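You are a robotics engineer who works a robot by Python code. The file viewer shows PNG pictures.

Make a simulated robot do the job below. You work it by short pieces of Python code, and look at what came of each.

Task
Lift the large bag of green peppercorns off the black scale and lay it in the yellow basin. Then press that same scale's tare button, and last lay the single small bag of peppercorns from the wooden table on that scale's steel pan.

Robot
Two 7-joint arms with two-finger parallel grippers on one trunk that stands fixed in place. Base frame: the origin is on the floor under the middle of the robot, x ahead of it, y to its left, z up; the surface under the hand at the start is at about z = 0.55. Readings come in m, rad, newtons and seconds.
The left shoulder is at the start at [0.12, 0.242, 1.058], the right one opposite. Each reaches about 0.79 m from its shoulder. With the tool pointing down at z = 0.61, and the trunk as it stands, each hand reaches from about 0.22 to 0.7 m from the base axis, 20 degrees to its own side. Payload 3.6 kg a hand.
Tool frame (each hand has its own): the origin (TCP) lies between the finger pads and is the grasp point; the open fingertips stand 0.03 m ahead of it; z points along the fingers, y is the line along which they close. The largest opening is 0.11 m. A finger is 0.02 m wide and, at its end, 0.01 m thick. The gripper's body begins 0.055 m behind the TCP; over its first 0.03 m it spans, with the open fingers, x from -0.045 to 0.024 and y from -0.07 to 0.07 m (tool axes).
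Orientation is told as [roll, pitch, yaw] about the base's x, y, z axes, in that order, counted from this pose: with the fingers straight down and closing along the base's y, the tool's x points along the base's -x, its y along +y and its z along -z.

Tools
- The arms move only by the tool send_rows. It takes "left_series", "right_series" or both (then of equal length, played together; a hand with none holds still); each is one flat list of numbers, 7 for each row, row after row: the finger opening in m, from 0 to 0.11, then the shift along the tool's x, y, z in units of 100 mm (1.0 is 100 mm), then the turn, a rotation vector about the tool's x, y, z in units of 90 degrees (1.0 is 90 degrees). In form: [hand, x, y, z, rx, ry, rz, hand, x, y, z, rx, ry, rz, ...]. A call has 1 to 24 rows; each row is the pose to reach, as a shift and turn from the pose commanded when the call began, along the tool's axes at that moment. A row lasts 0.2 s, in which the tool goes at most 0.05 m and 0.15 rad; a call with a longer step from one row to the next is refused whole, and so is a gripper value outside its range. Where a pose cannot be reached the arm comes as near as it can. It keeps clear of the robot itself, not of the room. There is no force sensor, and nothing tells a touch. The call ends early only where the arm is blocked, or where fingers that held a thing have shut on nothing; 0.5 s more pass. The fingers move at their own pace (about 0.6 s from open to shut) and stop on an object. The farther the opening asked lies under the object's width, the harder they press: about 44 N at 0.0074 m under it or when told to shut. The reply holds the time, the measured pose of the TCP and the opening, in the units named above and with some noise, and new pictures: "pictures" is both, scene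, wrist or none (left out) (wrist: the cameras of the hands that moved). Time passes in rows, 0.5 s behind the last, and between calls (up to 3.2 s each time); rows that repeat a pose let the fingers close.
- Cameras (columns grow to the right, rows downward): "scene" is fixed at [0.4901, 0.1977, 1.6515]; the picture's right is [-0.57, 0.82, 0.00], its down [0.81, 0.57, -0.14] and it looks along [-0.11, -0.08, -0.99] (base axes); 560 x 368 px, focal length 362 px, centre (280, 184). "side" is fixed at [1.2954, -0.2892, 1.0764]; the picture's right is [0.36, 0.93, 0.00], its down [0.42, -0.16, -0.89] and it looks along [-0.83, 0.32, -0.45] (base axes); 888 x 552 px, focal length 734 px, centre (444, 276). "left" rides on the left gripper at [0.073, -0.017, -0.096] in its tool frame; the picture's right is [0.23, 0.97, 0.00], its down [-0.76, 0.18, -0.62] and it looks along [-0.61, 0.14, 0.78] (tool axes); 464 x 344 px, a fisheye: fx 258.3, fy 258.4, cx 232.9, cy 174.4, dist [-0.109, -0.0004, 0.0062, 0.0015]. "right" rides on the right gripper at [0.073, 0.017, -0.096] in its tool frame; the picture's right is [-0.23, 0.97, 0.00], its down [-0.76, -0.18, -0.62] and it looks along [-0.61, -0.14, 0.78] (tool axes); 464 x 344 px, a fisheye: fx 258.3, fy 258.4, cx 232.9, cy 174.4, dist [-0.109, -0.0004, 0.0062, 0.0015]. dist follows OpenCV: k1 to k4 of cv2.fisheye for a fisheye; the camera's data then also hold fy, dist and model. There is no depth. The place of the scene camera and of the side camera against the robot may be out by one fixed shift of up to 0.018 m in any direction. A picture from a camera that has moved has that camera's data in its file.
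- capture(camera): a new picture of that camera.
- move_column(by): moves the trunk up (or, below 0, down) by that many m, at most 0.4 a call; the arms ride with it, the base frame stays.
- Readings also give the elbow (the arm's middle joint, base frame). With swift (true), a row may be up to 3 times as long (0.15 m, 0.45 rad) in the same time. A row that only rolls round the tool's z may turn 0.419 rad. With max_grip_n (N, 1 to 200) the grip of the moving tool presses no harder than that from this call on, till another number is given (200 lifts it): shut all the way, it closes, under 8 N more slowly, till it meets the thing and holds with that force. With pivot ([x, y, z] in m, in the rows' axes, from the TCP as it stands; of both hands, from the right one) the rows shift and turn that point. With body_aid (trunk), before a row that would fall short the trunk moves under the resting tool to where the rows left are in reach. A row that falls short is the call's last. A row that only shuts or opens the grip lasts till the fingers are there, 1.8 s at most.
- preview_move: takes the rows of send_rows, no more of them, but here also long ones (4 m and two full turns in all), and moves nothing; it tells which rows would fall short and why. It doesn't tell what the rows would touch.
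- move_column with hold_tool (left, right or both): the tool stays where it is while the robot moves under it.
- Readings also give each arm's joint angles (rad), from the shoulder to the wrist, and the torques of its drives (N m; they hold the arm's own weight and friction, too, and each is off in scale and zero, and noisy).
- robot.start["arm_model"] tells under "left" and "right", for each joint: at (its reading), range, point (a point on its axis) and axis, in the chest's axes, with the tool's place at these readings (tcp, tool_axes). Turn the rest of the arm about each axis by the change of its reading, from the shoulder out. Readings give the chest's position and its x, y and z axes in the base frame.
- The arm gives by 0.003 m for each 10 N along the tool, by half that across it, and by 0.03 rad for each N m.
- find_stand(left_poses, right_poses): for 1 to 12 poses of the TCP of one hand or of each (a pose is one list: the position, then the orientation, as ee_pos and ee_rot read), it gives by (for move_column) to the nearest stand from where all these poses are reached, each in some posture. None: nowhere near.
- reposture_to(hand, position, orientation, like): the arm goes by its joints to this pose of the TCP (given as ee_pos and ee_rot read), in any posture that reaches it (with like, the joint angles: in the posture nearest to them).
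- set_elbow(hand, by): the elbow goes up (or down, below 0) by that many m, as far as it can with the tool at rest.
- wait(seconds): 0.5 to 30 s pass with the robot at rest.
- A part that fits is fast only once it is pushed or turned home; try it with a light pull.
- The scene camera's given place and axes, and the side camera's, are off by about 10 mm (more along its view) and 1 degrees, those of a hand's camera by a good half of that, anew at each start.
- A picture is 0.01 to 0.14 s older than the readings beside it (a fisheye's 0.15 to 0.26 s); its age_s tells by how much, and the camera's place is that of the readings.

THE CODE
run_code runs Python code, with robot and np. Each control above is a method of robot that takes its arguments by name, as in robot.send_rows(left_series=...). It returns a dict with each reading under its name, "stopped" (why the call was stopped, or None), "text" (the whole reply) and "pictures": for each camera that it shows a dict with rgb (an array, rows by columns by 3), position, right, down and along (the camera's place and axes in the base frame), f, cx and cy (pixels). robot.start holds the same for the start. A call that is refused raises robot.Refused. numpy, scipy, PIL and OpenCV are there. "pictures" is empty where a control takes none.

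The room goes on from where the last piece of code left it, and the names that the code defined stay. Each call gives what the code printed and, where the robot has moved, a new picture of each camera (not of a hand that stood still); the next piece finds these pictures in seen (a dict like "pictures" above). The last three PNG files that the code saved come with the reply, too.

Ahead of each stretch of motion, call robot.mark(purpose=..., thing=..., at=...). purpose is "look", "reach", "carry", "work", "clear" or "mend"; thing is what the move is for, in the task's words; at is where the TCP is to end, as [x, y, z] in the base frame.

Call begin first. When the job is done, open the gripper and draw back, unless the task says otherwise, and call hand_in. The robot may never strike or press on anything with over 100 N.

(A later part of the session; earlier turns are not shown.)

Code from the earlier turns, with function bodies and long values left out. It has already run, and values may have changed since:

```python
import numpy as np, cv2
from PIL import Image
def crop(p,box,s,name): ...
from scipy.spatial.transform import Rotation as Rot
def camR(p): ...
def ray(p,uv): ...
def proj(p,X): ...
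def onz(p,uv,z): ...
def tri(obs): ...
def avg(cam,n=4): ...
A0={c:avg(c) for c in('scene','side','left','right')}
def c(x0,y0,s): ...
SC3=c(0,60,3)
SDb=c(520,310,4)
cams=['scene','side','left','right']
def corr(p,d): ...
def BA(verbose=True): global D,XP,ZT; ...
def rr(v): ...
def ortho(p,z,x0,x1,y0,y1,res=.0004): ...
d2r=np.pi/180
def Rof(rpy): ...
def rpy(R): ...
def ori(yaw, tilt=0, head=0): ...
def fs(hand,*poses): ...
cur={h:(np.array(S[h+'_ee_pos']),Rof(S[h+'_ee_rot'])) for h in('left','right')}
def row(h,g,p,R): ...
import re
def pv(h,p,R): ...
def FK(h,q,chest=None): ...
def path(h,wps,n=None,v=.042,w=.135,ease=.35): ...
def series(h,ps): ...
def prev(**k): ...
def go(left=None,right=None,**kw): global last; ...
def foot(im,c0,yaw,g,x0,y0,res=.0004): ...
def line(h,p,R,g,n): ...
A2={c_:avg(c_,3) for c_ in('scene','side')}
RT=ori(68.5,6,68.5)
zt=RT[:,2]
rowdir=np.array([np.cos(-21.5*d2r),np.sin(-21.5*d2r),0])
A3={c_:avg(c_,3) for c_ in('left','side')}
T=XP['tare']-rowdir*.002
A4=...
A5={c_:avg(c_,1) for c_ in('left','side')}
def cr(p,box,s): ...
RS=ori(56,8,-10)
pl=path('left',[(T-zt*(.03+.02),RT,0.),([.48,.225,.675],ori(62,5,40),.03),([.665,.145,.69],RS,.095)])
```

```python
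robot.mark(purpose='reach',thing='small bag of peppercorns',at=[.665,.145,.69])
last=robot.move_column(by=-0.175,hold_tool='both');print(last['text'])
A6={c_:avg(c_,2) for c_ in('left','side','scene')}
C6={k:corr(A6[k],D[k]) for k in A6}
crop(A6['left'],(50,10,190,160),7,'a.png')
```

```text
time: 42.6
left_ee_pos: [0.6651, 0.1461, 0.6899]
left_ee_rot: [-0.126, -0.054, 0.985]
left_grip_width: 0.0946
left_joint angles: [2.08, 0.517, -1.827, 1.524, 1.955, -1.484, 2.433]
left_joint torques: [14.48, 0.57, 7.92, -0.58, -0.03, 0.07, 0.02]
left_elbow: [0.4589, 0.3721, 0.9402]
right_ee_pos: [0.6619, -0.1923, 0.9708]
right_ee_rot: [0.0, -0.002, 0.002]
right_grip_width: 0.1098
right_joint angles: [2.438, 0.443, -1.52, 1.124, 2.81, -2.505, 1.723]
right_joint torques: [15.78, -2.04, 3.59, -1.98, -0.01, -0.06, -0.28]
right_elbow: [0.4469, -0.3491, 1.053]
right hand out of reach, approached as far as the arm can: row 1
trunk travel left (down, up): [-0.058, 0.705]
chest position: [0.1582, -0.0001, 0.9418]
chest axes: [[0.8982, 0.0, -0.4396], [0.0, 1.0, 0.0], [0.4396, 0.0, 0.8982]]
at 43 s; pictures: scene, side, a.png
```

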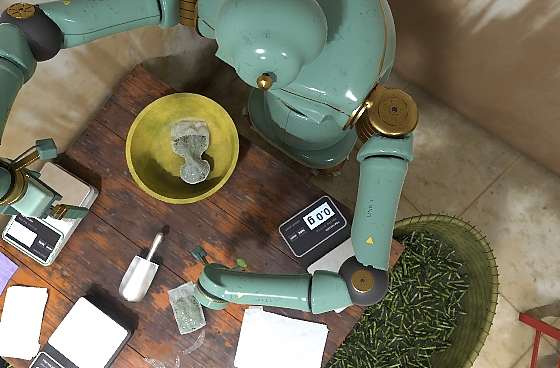

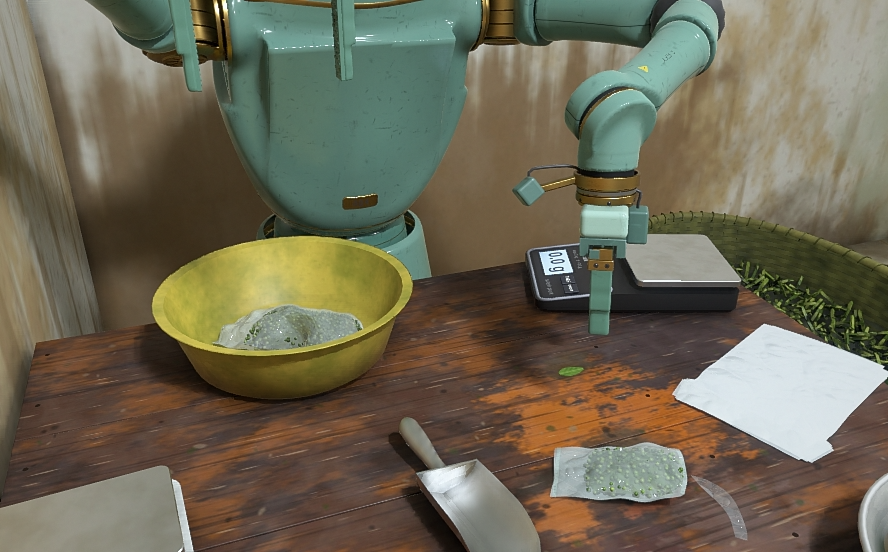

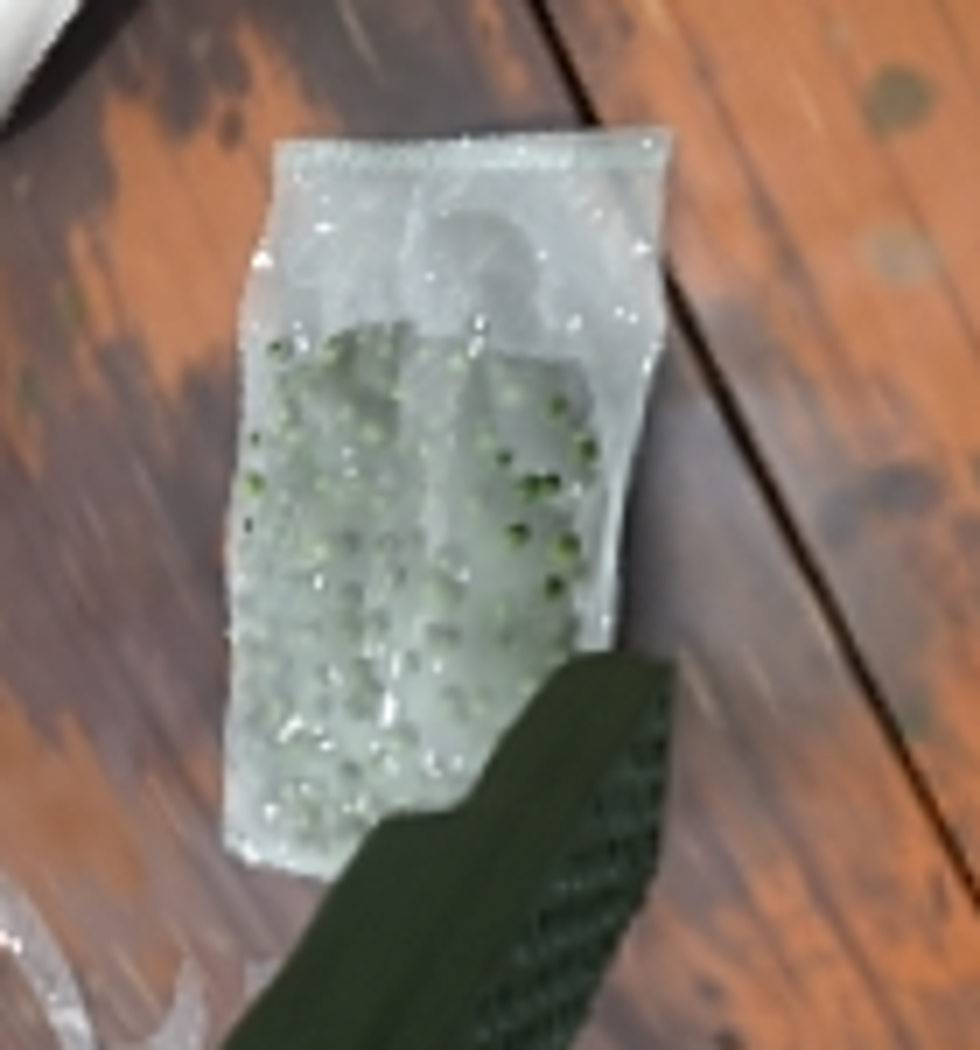

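```python
last=robot.move_column(by=-0.056,hold_tool='left');print(last['text'])
cur['right']=(np.array(last['right_ee_pos']),Rof(last['right_ee_rot']))
L7=c(50,10,7)
C0={cm:corr(A0[cm],D[cm]) for cm in cams}
print(tri([(C6['left'],L7(225,850)),(C0['side'],SDb(655,738)),(C0['scene'],SC3(541,824))]))
print(tri([(C0['side'],SDb(642,560)),(C0['scene'],SC3(619,793))]))
print(tri([(C6['left'],L7(274,141)),(C0['side'],SDb(121,747))]),tri([(C6['left'],L7(673,127)),(C0['side'],SDb(138,552))]))
for a in[(510,530),(400,548),(300,552)]:
    o,d=ray(C0['side'],SDb(*a));print([o+d*(x-o[0])/d[0] for x in(.77,.79,.81)])
GS=np.array([.809,.103])
Image.fromarray(np.hstack([foot(ortho(p,.562,.7,.88,0,.2),GS,55,.095,.7,0) for p in(C6['left'],C0['scene'],C0['side'])])).save('b.png')
for t in(0,4,6,8,10,12,15):
    print(t,end=' ');prev(left=path('left',[([GS[0]-.005,GS[1],.63],ori(55,t,-5),.095),([*GS,.586],ori(55,t,-5),.095)]))
```

```text
time: 44.2
left_ee_pos: [0.6646, 0.1451, 0.6906]
left_ee_rot: [-0.127, -0.051, 0.985]
left_grip_width: 0.0946
left_joint angles: [2.271, 0.576, -1.794, 1.67, 2.056, -1.595, 2.546]
left_joint torques: [13.86, 0.24, 8.11, -0.82, -0.04, 0.04, 0.02]
left_elbow: [0.4771, 0.3889, 0.9172]
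right_ee_pos: [0.663, -0.1897, 0.9154]
right_ee_rot: [-0.002, 0.004, -0.001]
right_grip_width: 0.1098
right_joint angles: [2.714, 0.496, -1.827, 1.281, 2.847, -2.21, 1.548]
right_joint torques: [14.52, -1.52, 3.16, -3.21, 0.16, -0.29, -0.24]
right_elbow: [0.4421, -0.3623, 1.0385]
trunk travel left (down, up): [-0.002, 0.761]
chest position: [0.1849, 0.0001, 0.8894]
chest axes: [[0.8578, 0.0, -0.514], [0.0, 1.0, 0.0], [0.514, 0.0, 0.8578]]
(array([0.8647, 0.1252, 0.5794]), [0.004426518836001687, 0.0034185292269399187, 0.0018197849624240502])
(array([0.8031, 0.167 , 0.5693]), [0.0001349507928236767, 0.00013495079282372844])
(array([0.8037, 0.019 , 0.5557]), [0.0016451658341655401, 0.0016451658341656548]) (array([0.7388, 0.0591, 0.554 ]), [0.0015238365799075386, 0.0015238365799073762])
[array([0.77  , 0.1515, 0.5584]), array([0.79  , 0.1346, 0.5782]), array([0.81  , 0.1177, 0.598 ])]
[array([0.77  , 0.1169, 0.5623]), array([0.79  , 0.1014, 0.582 ]), array([0.81  , 0.0859, 0.6016])]
[array([0.77  , 0.086 , 0.5699]), array([0.79  , 0.0717, 0.5892]), array([0.81  , 0.0574, 0.6086])]
0 {'left': 6} left hand would fall short: row 5, 6 (row 5: the arm is stretched; short by 0.042 m and 0.035 rad; no clear posture reaches the last pose from here; it does with the tool turned by [-0.297, -0.436, 0.0] rad about the base axes; with body_aid the robot looks for a place from which the rows are in reach)
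4 {'left': 6} left hand would fall short: row 5, 6 (row 5: the arm is stretched; short by 0.022 m and 0.017 rad; no clear posture reaches the last pose from here; it does with the tool turned by [-0.297, -0.436, -0.017] rad about the base axes; with body_aid the robot looks for a place from which the rows are in reach)
6 {'left': 6} left hand would fall short: row 5, 6 (row 5: the arm is stretched; short by 0.01 m and 0.0 rad; no clear posture reaches the last pose from here; it does with the tool turned by [-0.297, -0.436, -0.035] rad about the base axes; with body_aid the robot looks for a place from which the rows are in reach)
8 {'left': 6} left hand would fall short: row 6 (row 6: the arm is stretched; short by 0.009 m and 0.0 rad; no clear posture reaches the last pose from here; it does with the tool turned by [-0.297, -0.436, -0.035] rad about the base axes; with body_aid the robot looks for a place from which the rows are in reach)
10 {'left': 6} every row is in reach
12 {'left': 6} every row is in reach
15 {'left': 6} every row is in reach
at 44 s; pictures: scene, right, side, b.png
```

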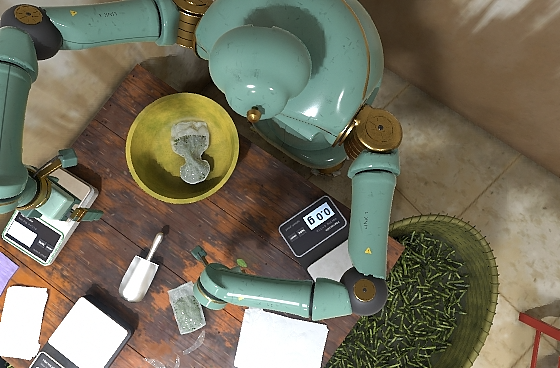

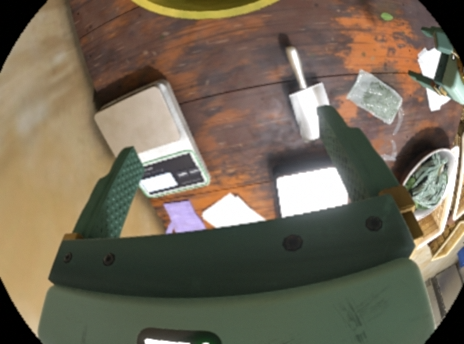

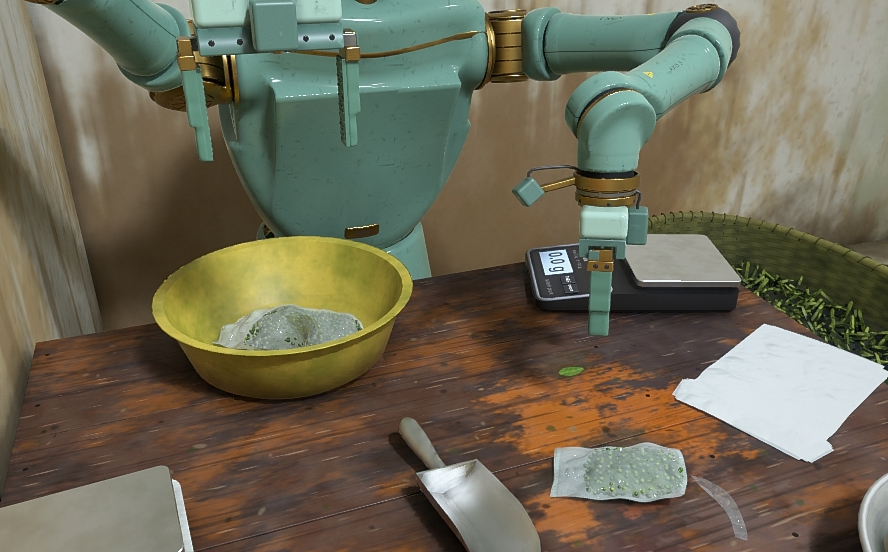

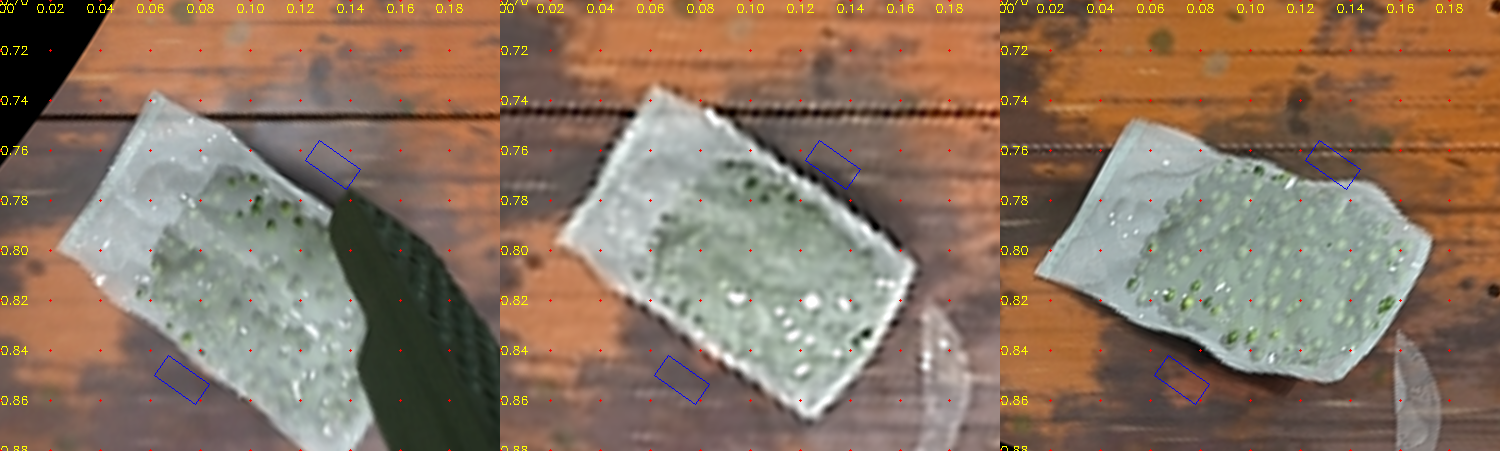

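```python
GS=np.array([.808,.103])
def ori2(yaw,a,b):
    # a: lean along bag axis (heading yaw), b: lean along closing axis (heading yaw-90)
    ax=np.array([np.sin((yaw-90)*d2r),-np.cos((yaw-90)*d2r),0])
    return Rot.from_rotvec(ax*b*d2r).as_matrix()@ori(yaw,a,yaw)
def tcp_at(xy,R,g,zlow):
    low=min((R@[a,b*(g/2+.01),0])[2] for a in(-.01,.01) for b in(-1,1))
    return np.array([*xy,zlow-low])-R[:,2]*.03
for yw in(55,48):
  for a in(12,18,24):
    out=[]
    for b in(0,2,4,6):
        R=ori2(yw,a,b);p=tcp_at(GS,R,.095,ZT+.003)
        t=robot.preview_move(left_series=series('left',path('left',[(p-R[:,2]*.05,R,.095),(p,R,.095)])))['text']
        out.append('ok' if t.startswith('every') else re.search(r'short by ([\d.]+)',t).group(1))
    print(yw,a,out)
C2={k:corr(A2[k],D[k]) for k in A2}
Image.fromarray(np.hstack([ortho(C2[k],.602,.33,.6,.28,.53) for k in('scene','side')])).save('a.png')
```

```text
55 12 ['0.036', '0.005', 'ok', 'ok']
55 18 ['0.012', 'ok', 'ok', 'ok']
55 24 ['0.009', 'ok', 'ok', 'ok']
48 12 ['0.016', 'ok', 'ok', 'ok']
48 18 ['ok', 'ok', 'ok', 'ok']
48 24 ['ok', 'ok', 'ok', 'ok']
at 44 s; pictures: scene, side, a.png
```

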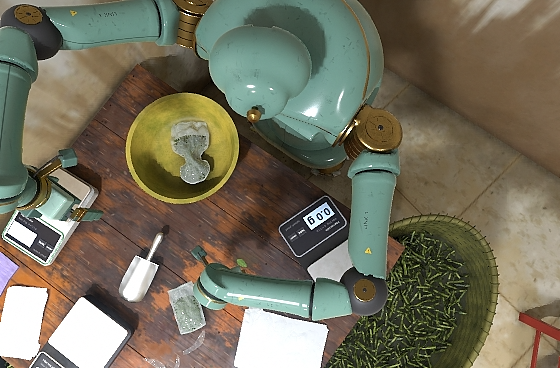

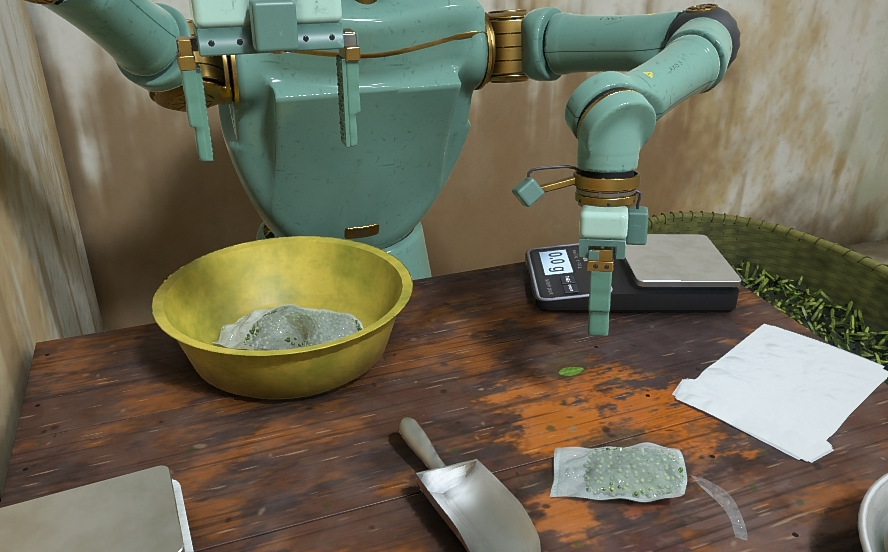

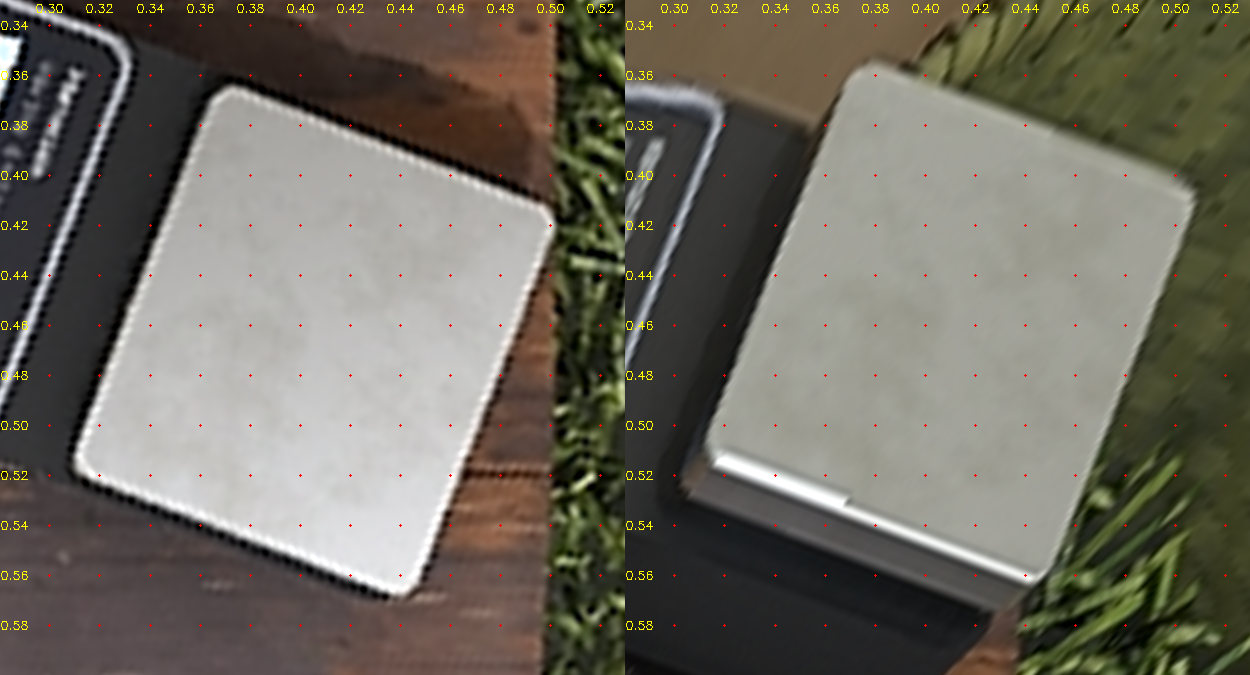

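```python
RS=ori2(52,14,3);pS=tcp_at(GS,RS,.095,ZT+.003);print(pS)
robot.mark(purpose='reach',thing='small bag of peppercorns',at=[float(a) for a in pS])
pl=path('left',[(pS-RS[:,2]*.065+[-.008,0,0],RS,.095),(pS-RS[:,2]*.018,RS,.095)],v=.038)+[(pS-RS[:,2]*.006,RS,.095),(pS,RS,.095)]
prev(left=pl)
go(pl)
A7={c_:avg(c_,1) for c_ in('left','side')}
crop(A7['side'],(520,380,720,530),6,'a.png')
```

```text
[0.8023 0.0982 0.5889]
{'left': 8} every row is in reach
time: 46.2
left_ee_pos: [0.802, 0.1, 0.5882]
left_ee_rot: [-0.055, -0.239, 0.917]
left_grip_width: 0.0946
left_joint angles: [1.965, -0.091, -1.765, 0.428, 1.883, -1.529, 1.939]
left_joint torques: [17.75, 0.96, 3.19, -0.45, -0.16, -0.01, 0.07]
left_elbow: [0.5045, 0.1877, 0.8297]
right_ee_pos: [0.6632, -0.1903, 0.9158]
right_ee_rot: [0.002, -0.001, -0.001]
right_grip_width: 0.1098
right_joint angles: [2.712, 0.503, -1.82, 1.29, 2.836, -2.201, 1.546]
right_joint torques: [15.23, -2.15, 3.14, -3.62, 0.07, -0.18, -0.24]
right_elbow: [0.4444, -0.3691, 1.0356]
left joints allow a turn about the tool's z of: [4.887, -1.222]
trunk travel left (down, up): [-0.002, 0.761]
chest position: [0.1851, 0.0, 0.8893]
chest axes: [[0.8576, 0.0, -0.5144], [0.0, 1.0, 0.0001], [0.5144, -0.0001, 0.8576]]
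at 46 s; pictures: scene, left, side, a.png
```

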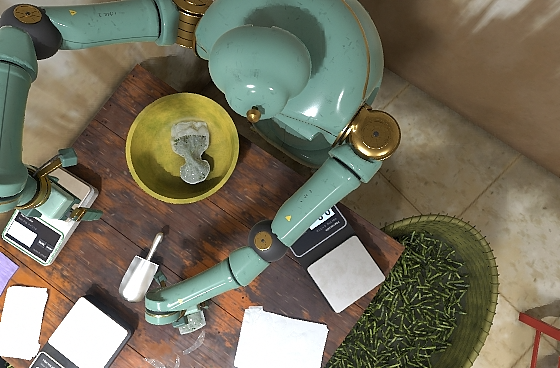

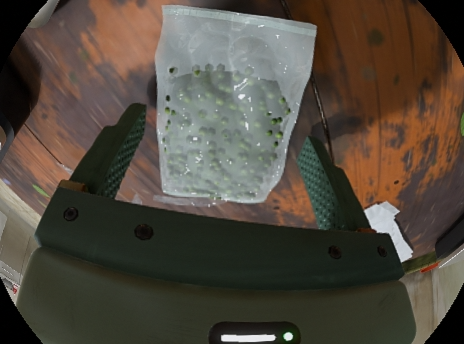

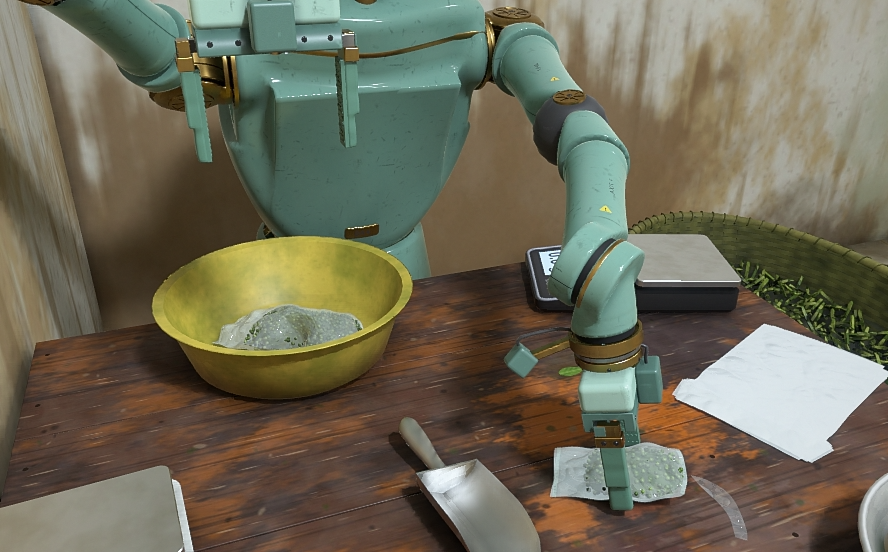

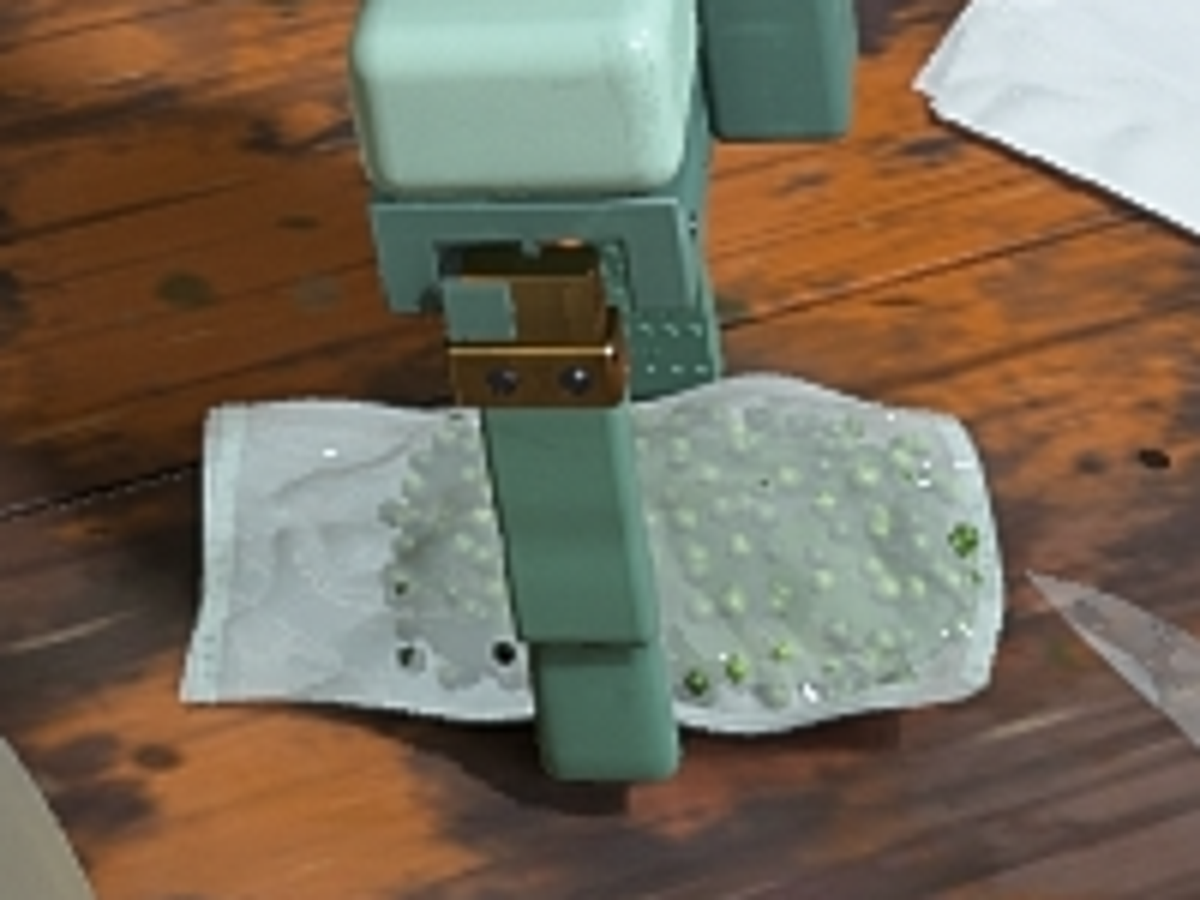

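```python
go([(pS,RS,0.)],max_grip_n=10)
PC=np.array([.466,.405]);ZP=.605
def plan_pan(yw,a,b):
    R=ori2(yw,a,b);xy=PC+.011*np.array([np.cos(yw*d2r),np.sin(yw*d2r)])
    p=np.array([*xy,ZP+.011])-R[:,2]*.03
    return p,R,path('left',[(pS+[-.012,0,.055],RS,0.),([.74,.16,.69],ori2(42,14,3),0.),(p+[.035,-.03,.065],R,0.),(p,R,0.)])
for yw in(-21,0,20):
    prev(left=plan_pan(yw,14,3)[2])
```

```text
time: 51.8
left_ee_pos: [0.8028, 0.0993, 0.589]
left_ee_rot: [-0.049, -0.241, 0.915]
left_grip_width: 0.0225
left_joint angles: [1.963, -0.094, -1.756, 0.421, 1.876, -1.539, 1.937]
left_joint torques: [16.79, -0.27, 3.06, -0.77, -0.12, -0.19, 0.01]
left_elbow: [0.5077, 0.1832, 0.8301]
right_ee_pos: [0.6631, -0.1903, 0.9158]
right_ee_rot: [0.002, -0.001, -0.001]
right_grip_width: 0.1098
right_joint angles: [2.712, 0.503, -1.82, 1.29, 2.836, -2.201, 1.545]
right_joint torques: [14.86, -1.78, 3.51, -3.17, 0.1, -0.11, -0.21]
right_elbow: [0.4444, -0.3691, 1.0356]
left joints allow a turn about the tool's z of: [4.887, -1.222]
trunk travel left (down, up): [-0.002, 0.761]
chest position: [0.185, 0.0, 0.8893]
chest axes: [[0.8577, 0.0001, -0.5142], [0.0, 1.0, 0.0002], [0.5142, -0.0002, 0.8577]]
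{'left': 15} every row is in reach
{'left': 15} every row is in reach
{'left': 15} every row is in reach
at 52 s; pictures: scene, left, side
```

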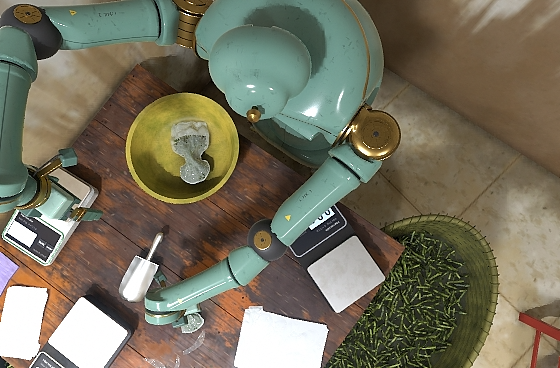

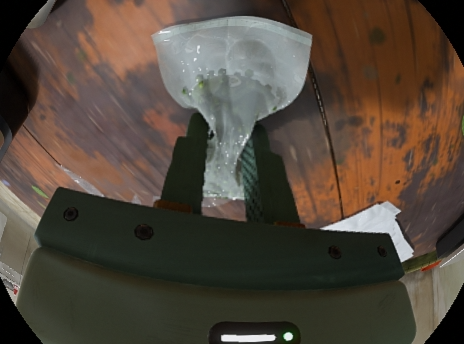

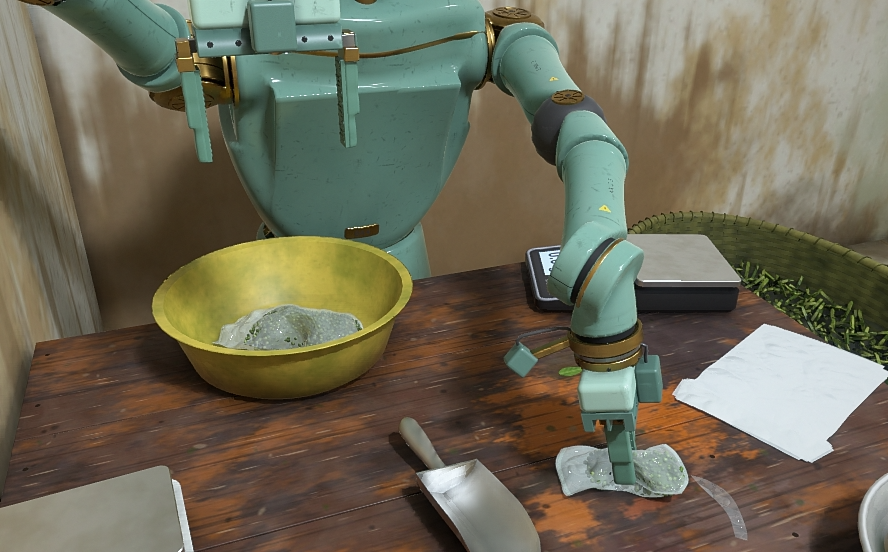

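```python
pP,RP,_=plan_pan(-15,14,3)
robot.mark(purpose='carry',thing='small bag of peppercorns',at=[float(a) for a in pP])
go([(pS+d,ori2(52-k,14,3),0.) for d,k in[([-.001,0,.01],0),([-.005,0,.03],0),([-.014,.004,.056],1),([-.032,.02,.08],4)]])
crop(robot.capture(camera='side')['pictures']['side'],(520,300,740,520),5,'a.png')
```

```text
time: 53.5
left_ee_pos: [0.7689, 0.1196, 0.6672]
left_ee_rot: [-0.054, -0.242, 0.849]
left_grip_width: 0.0072
left_joint angles: [2.161, 0.213, -1.782, 1.037, 1.974, -1.672, 2.196]
left_joint torques: [17.03, 1.67, 6.85, -0.45, -0.05, -0.19, 0.08]
left_elbow: [0.5096, 0.2799, 0.888]
right_ee_pos: [0.6633, -0.1905, 0.9154]
right_ee_rot: [0.004, -0.001, -0.001]
right_grip_width: 0.1098
right_joint angles: [2.709, 0.503, -1.82, 1.29, 2.833, -2.199, 1.545]
right_joint torques: [15.9, -1.57, 3.3, -2.5, 0.04, -0.18, -0.24]
right_elbow: [0.4411, -0.3668, 1.0369]
left joints allow a turn about the tool's z of: [5.236, -0.873]
trunk travel left (down, up): [-0.002, 0.761]
chest position: [0.1853, 0.001, 0.89]
chest axes: [[0.8581, 0.0, -0.5135], [0.0002, 1.0, 0.0003], [0.5135, -0.0003, 0.8581]]
at 54 s; pictures: scene, left, side, a.png
```

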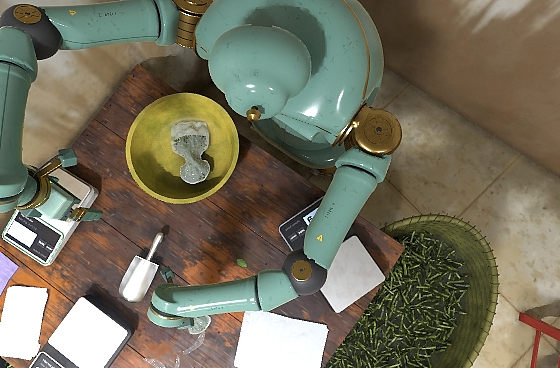

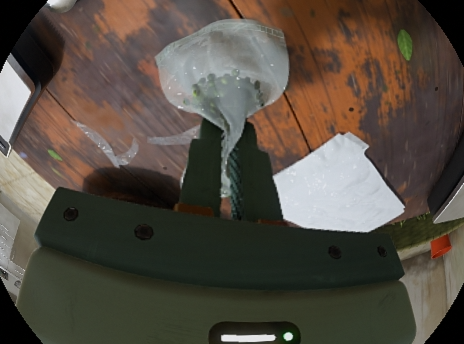

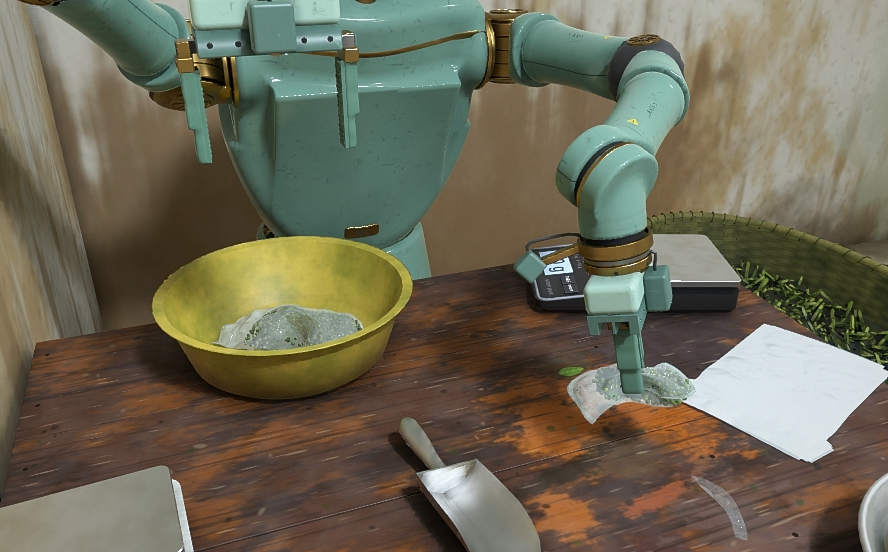

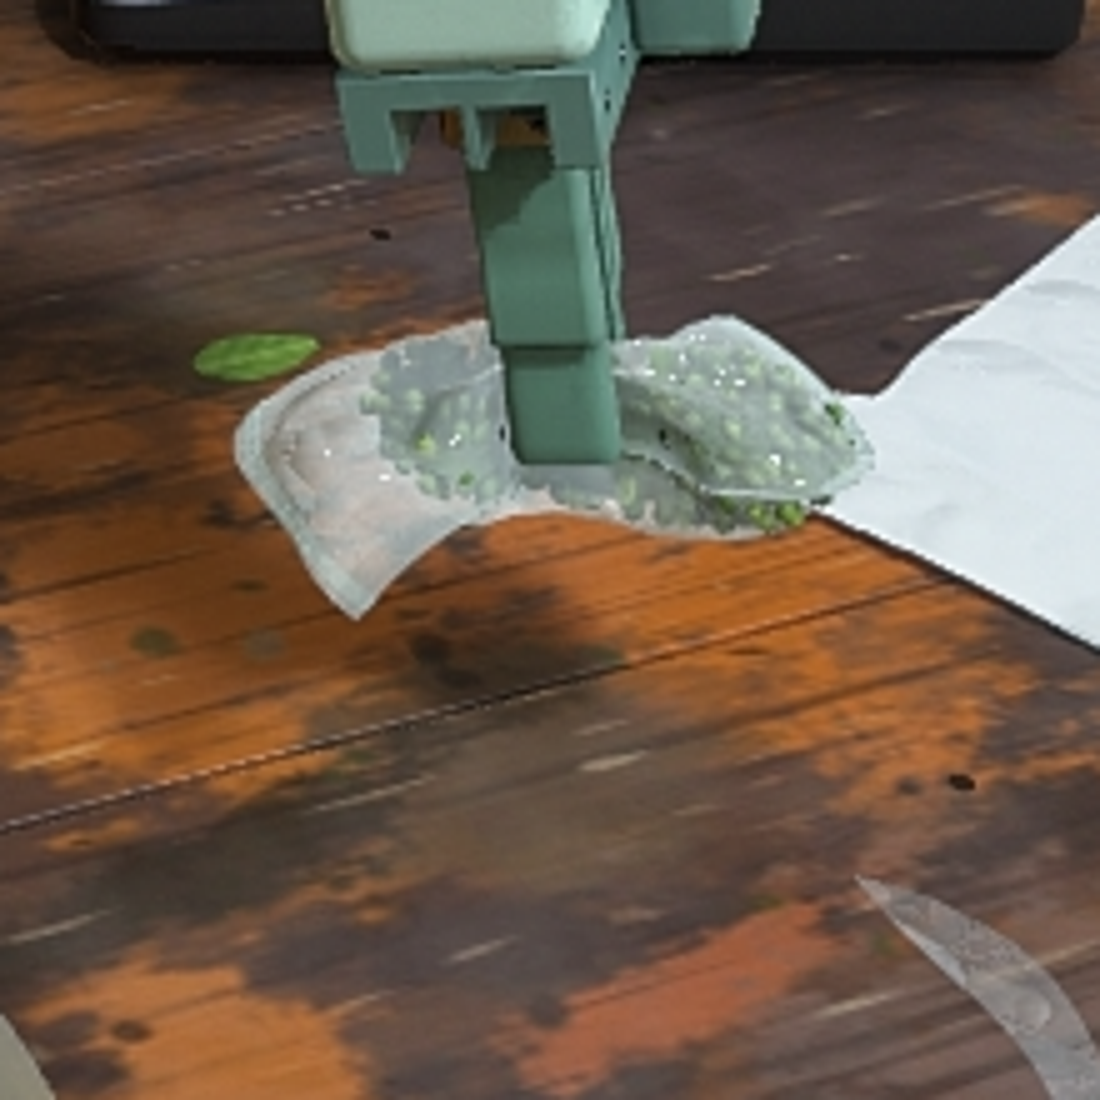

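```python
RP=ori2(-15,14,3);xy=PC+.005*np.array([np.cos(-15*d2r),np.sin(-15*d2r)])
pP=np.array([*xy,ZP+.013])-RP[:,2]*.03
robot.mark(purpose='carry',thing='small bag of peppercorns',at=[float(a) for a in pP])
pl=path('left',[([.67,.225,.705],ori2(26,14,3),0.),(pP+[.022,-.018,.062],RP,0.),(pP+[0,0,.018],RP,0.)],v=.038)+[(pP+[0,0,.007],RP,0.),(pP,RP,0.)]
prev(left=pl)
go(pl)
crop(robot.capture(camera='side')['pictures']['side'],(510,150,760,330),5,'a.png')
```

```text
{'left': 15} every row is in reach
time: 57.2
left_ee_pos: [0.4641, 0.4087, 0.6467]
left_ee_rot: [-0.057, -0.238, -0.25]
left_grip_width: 0.0064
left_joint angles: [2.208, 1.785, -1.841, 2.321, 1.833, -1.438, 0.707]
left_joint torques: [2.93, -0.27, 6.9, 0.95, 0.08, 0.07, 0.04]
left_elbow: [0.1669, 0.5528, 0.8658]
right_ee_pos: [0.6629, -0.19, 0.9159]
right_ee_rot: [0.002, -0.001, -0.001]
right_grip_width: 0.1098
right_joint angles: [2.71, 0.503, -1.82, 1.29, 2.836, -2.201, 1.545]
right_joint torques: [15.06, -1.82, 3.1, -3.36, 0.03, -0.07, -0.19]
right_elbow: [0.4455, -0.3669, 1.0355]
left joints allow a turn about the tool's z of: [3.665, -2.269]
trunk travel left (down, up): [-0.002, 0.761]
chest position: [0.1853, 0.0014, 0.8895]
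chest axes: [[0.8578, 0.0, -0.5139], [-0.0001, 1.0, -0.0001], [0.5139, 0.0001, 0.8578]]
at 57 s; pictures: scene, left, side, a.png
```

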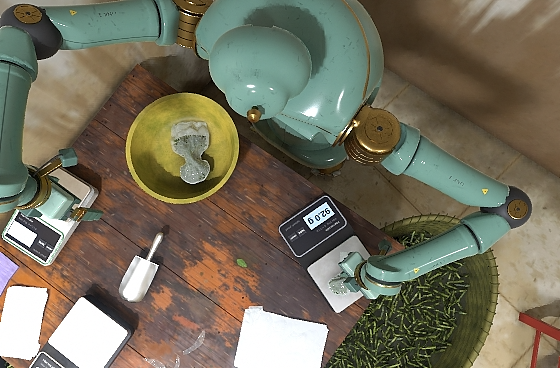

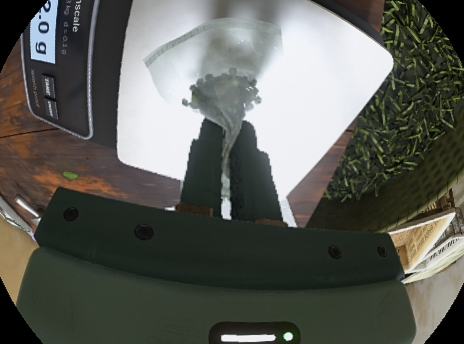

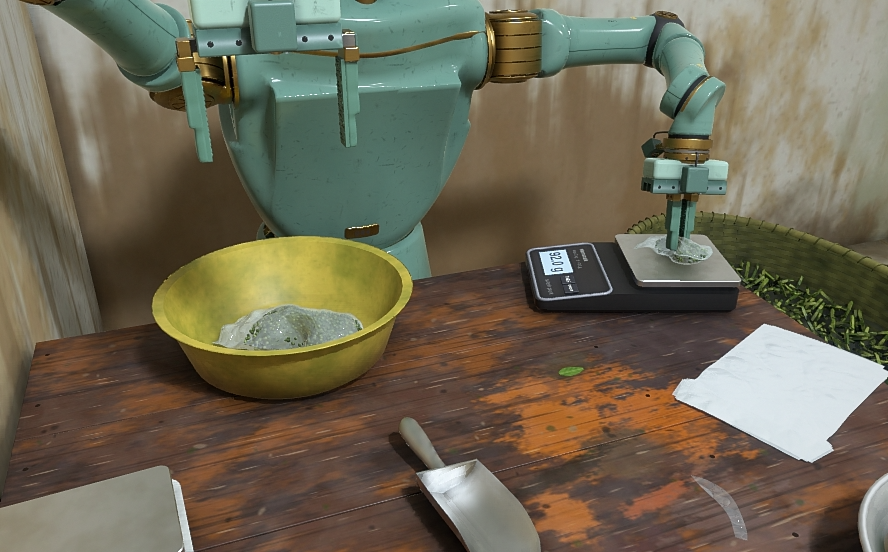

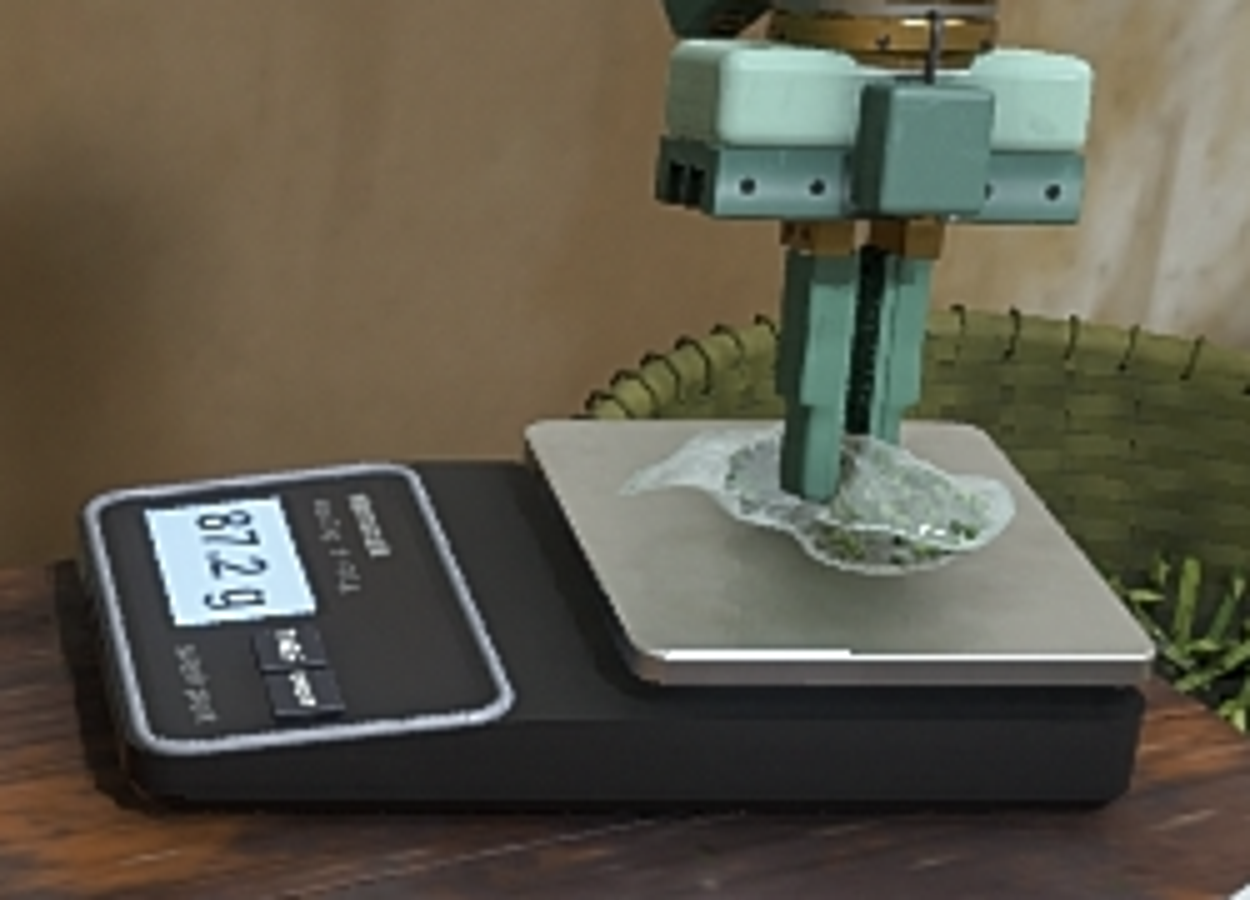

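```python
end=pP+[.012,.008,.15]
robot.mark(purpose='clear',thing='small bag of peppercorns',at=[float(a) for a in end])
pl=[(pP,RP,.09)]+[(pP+d,ori2(-15,a,3*a/14),g) for d,a,g in[([0,0,.014],14,.09),([0,0,.045],13,.1),([.004,.003,.085],11,.11),([.009,.006,.125],8,.11),([.012,.008,.15],6,.11)]]
prev(left=pl)
go(pl)
A9={c_:avg(c_,2) for c_ in('left','side','scene')}
crop(A9['side'],(510,190,760,330),5,'a.png')
Image.fromarray(np.hstack([cr(a['scene'],(0,60,420,368),2) for a in(A0,A9)])).save('b.png')
```

```text
{'left': 6} every row is in reach
time: 59.8
left_ee_pos: [0.4758, 0.4166, 0.7964]
left_ee_rot: [-0.02, -0.105, -0.263]
left_grip_width: 0.1101
left_joint angles: [2.241, 1.609, -1.311, 2.173, 2.578, -2.238, 1.133]
left_joint torques: [4.71, -0.8, 7.27, -0.88, 0.22, -0.1, 0.07]
left_elbow: [0.2207, 0.5526, 0.8875]
right_ee_pos: [0.663, -0.19, 0.9158]
right_ee_rot: [0.002, -0.001, -0.001]
right_grip_width: 0.1098
right_joint angles: [2.71, 0.503, -1.82, 1.29, 2.836, -2.201, 1.545]
right_joint torques: [15.29, -1.13, 3.47, -3.59, 0.03, -0.09, -0.2]
right_elbow: [0.4455, -0.3669, 1.0355]
left joints allow a turn about the tool's z of: [4.014, -1.745]
trunk travel left (down, up): [-0.002, 0.761]
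chest position: [0.1856, -0.0001, 0.8888]
chest axes: [[0.8578, 0.0, -0.514], [0.0, 1.0, -0.0001], [0.514, 0.0001, 0.8578]]
at 60 s; pictures: scene, left, side, a.png, b.png
```

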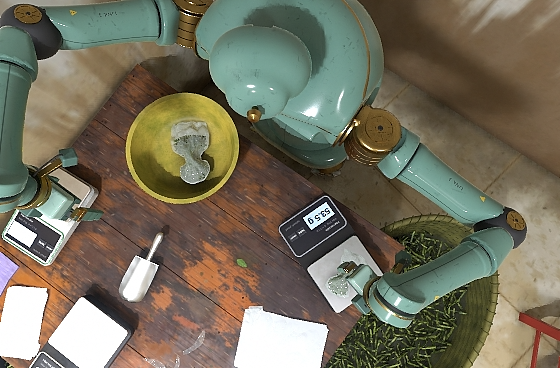

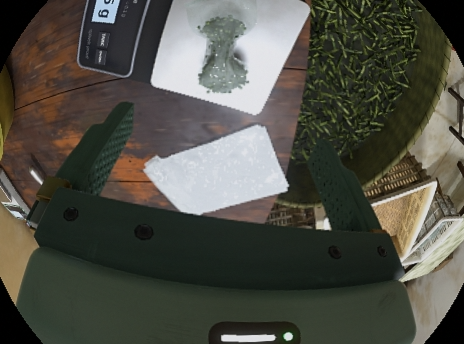

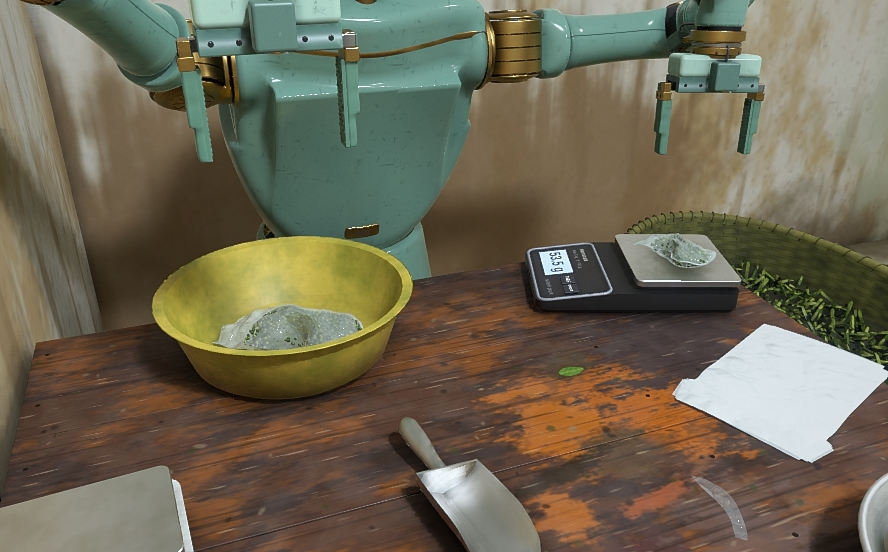

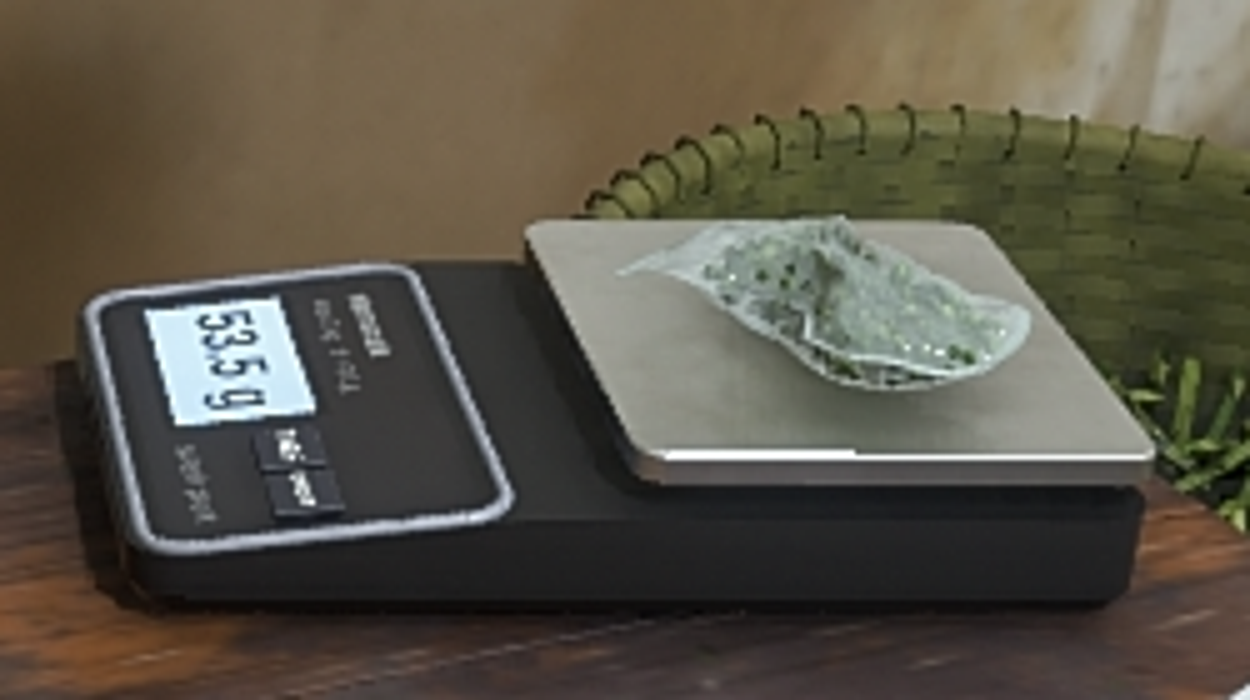

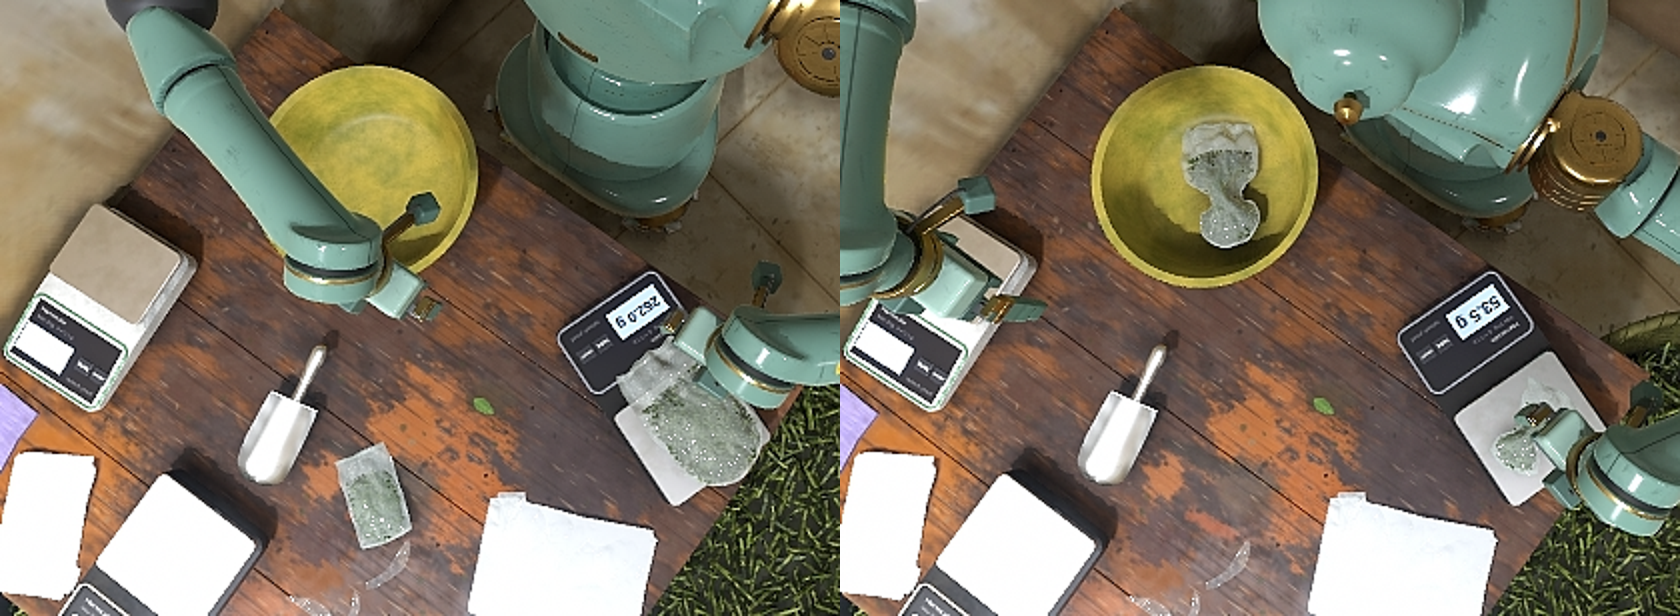

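Request:
hand_in()

```text
Handed in.
```

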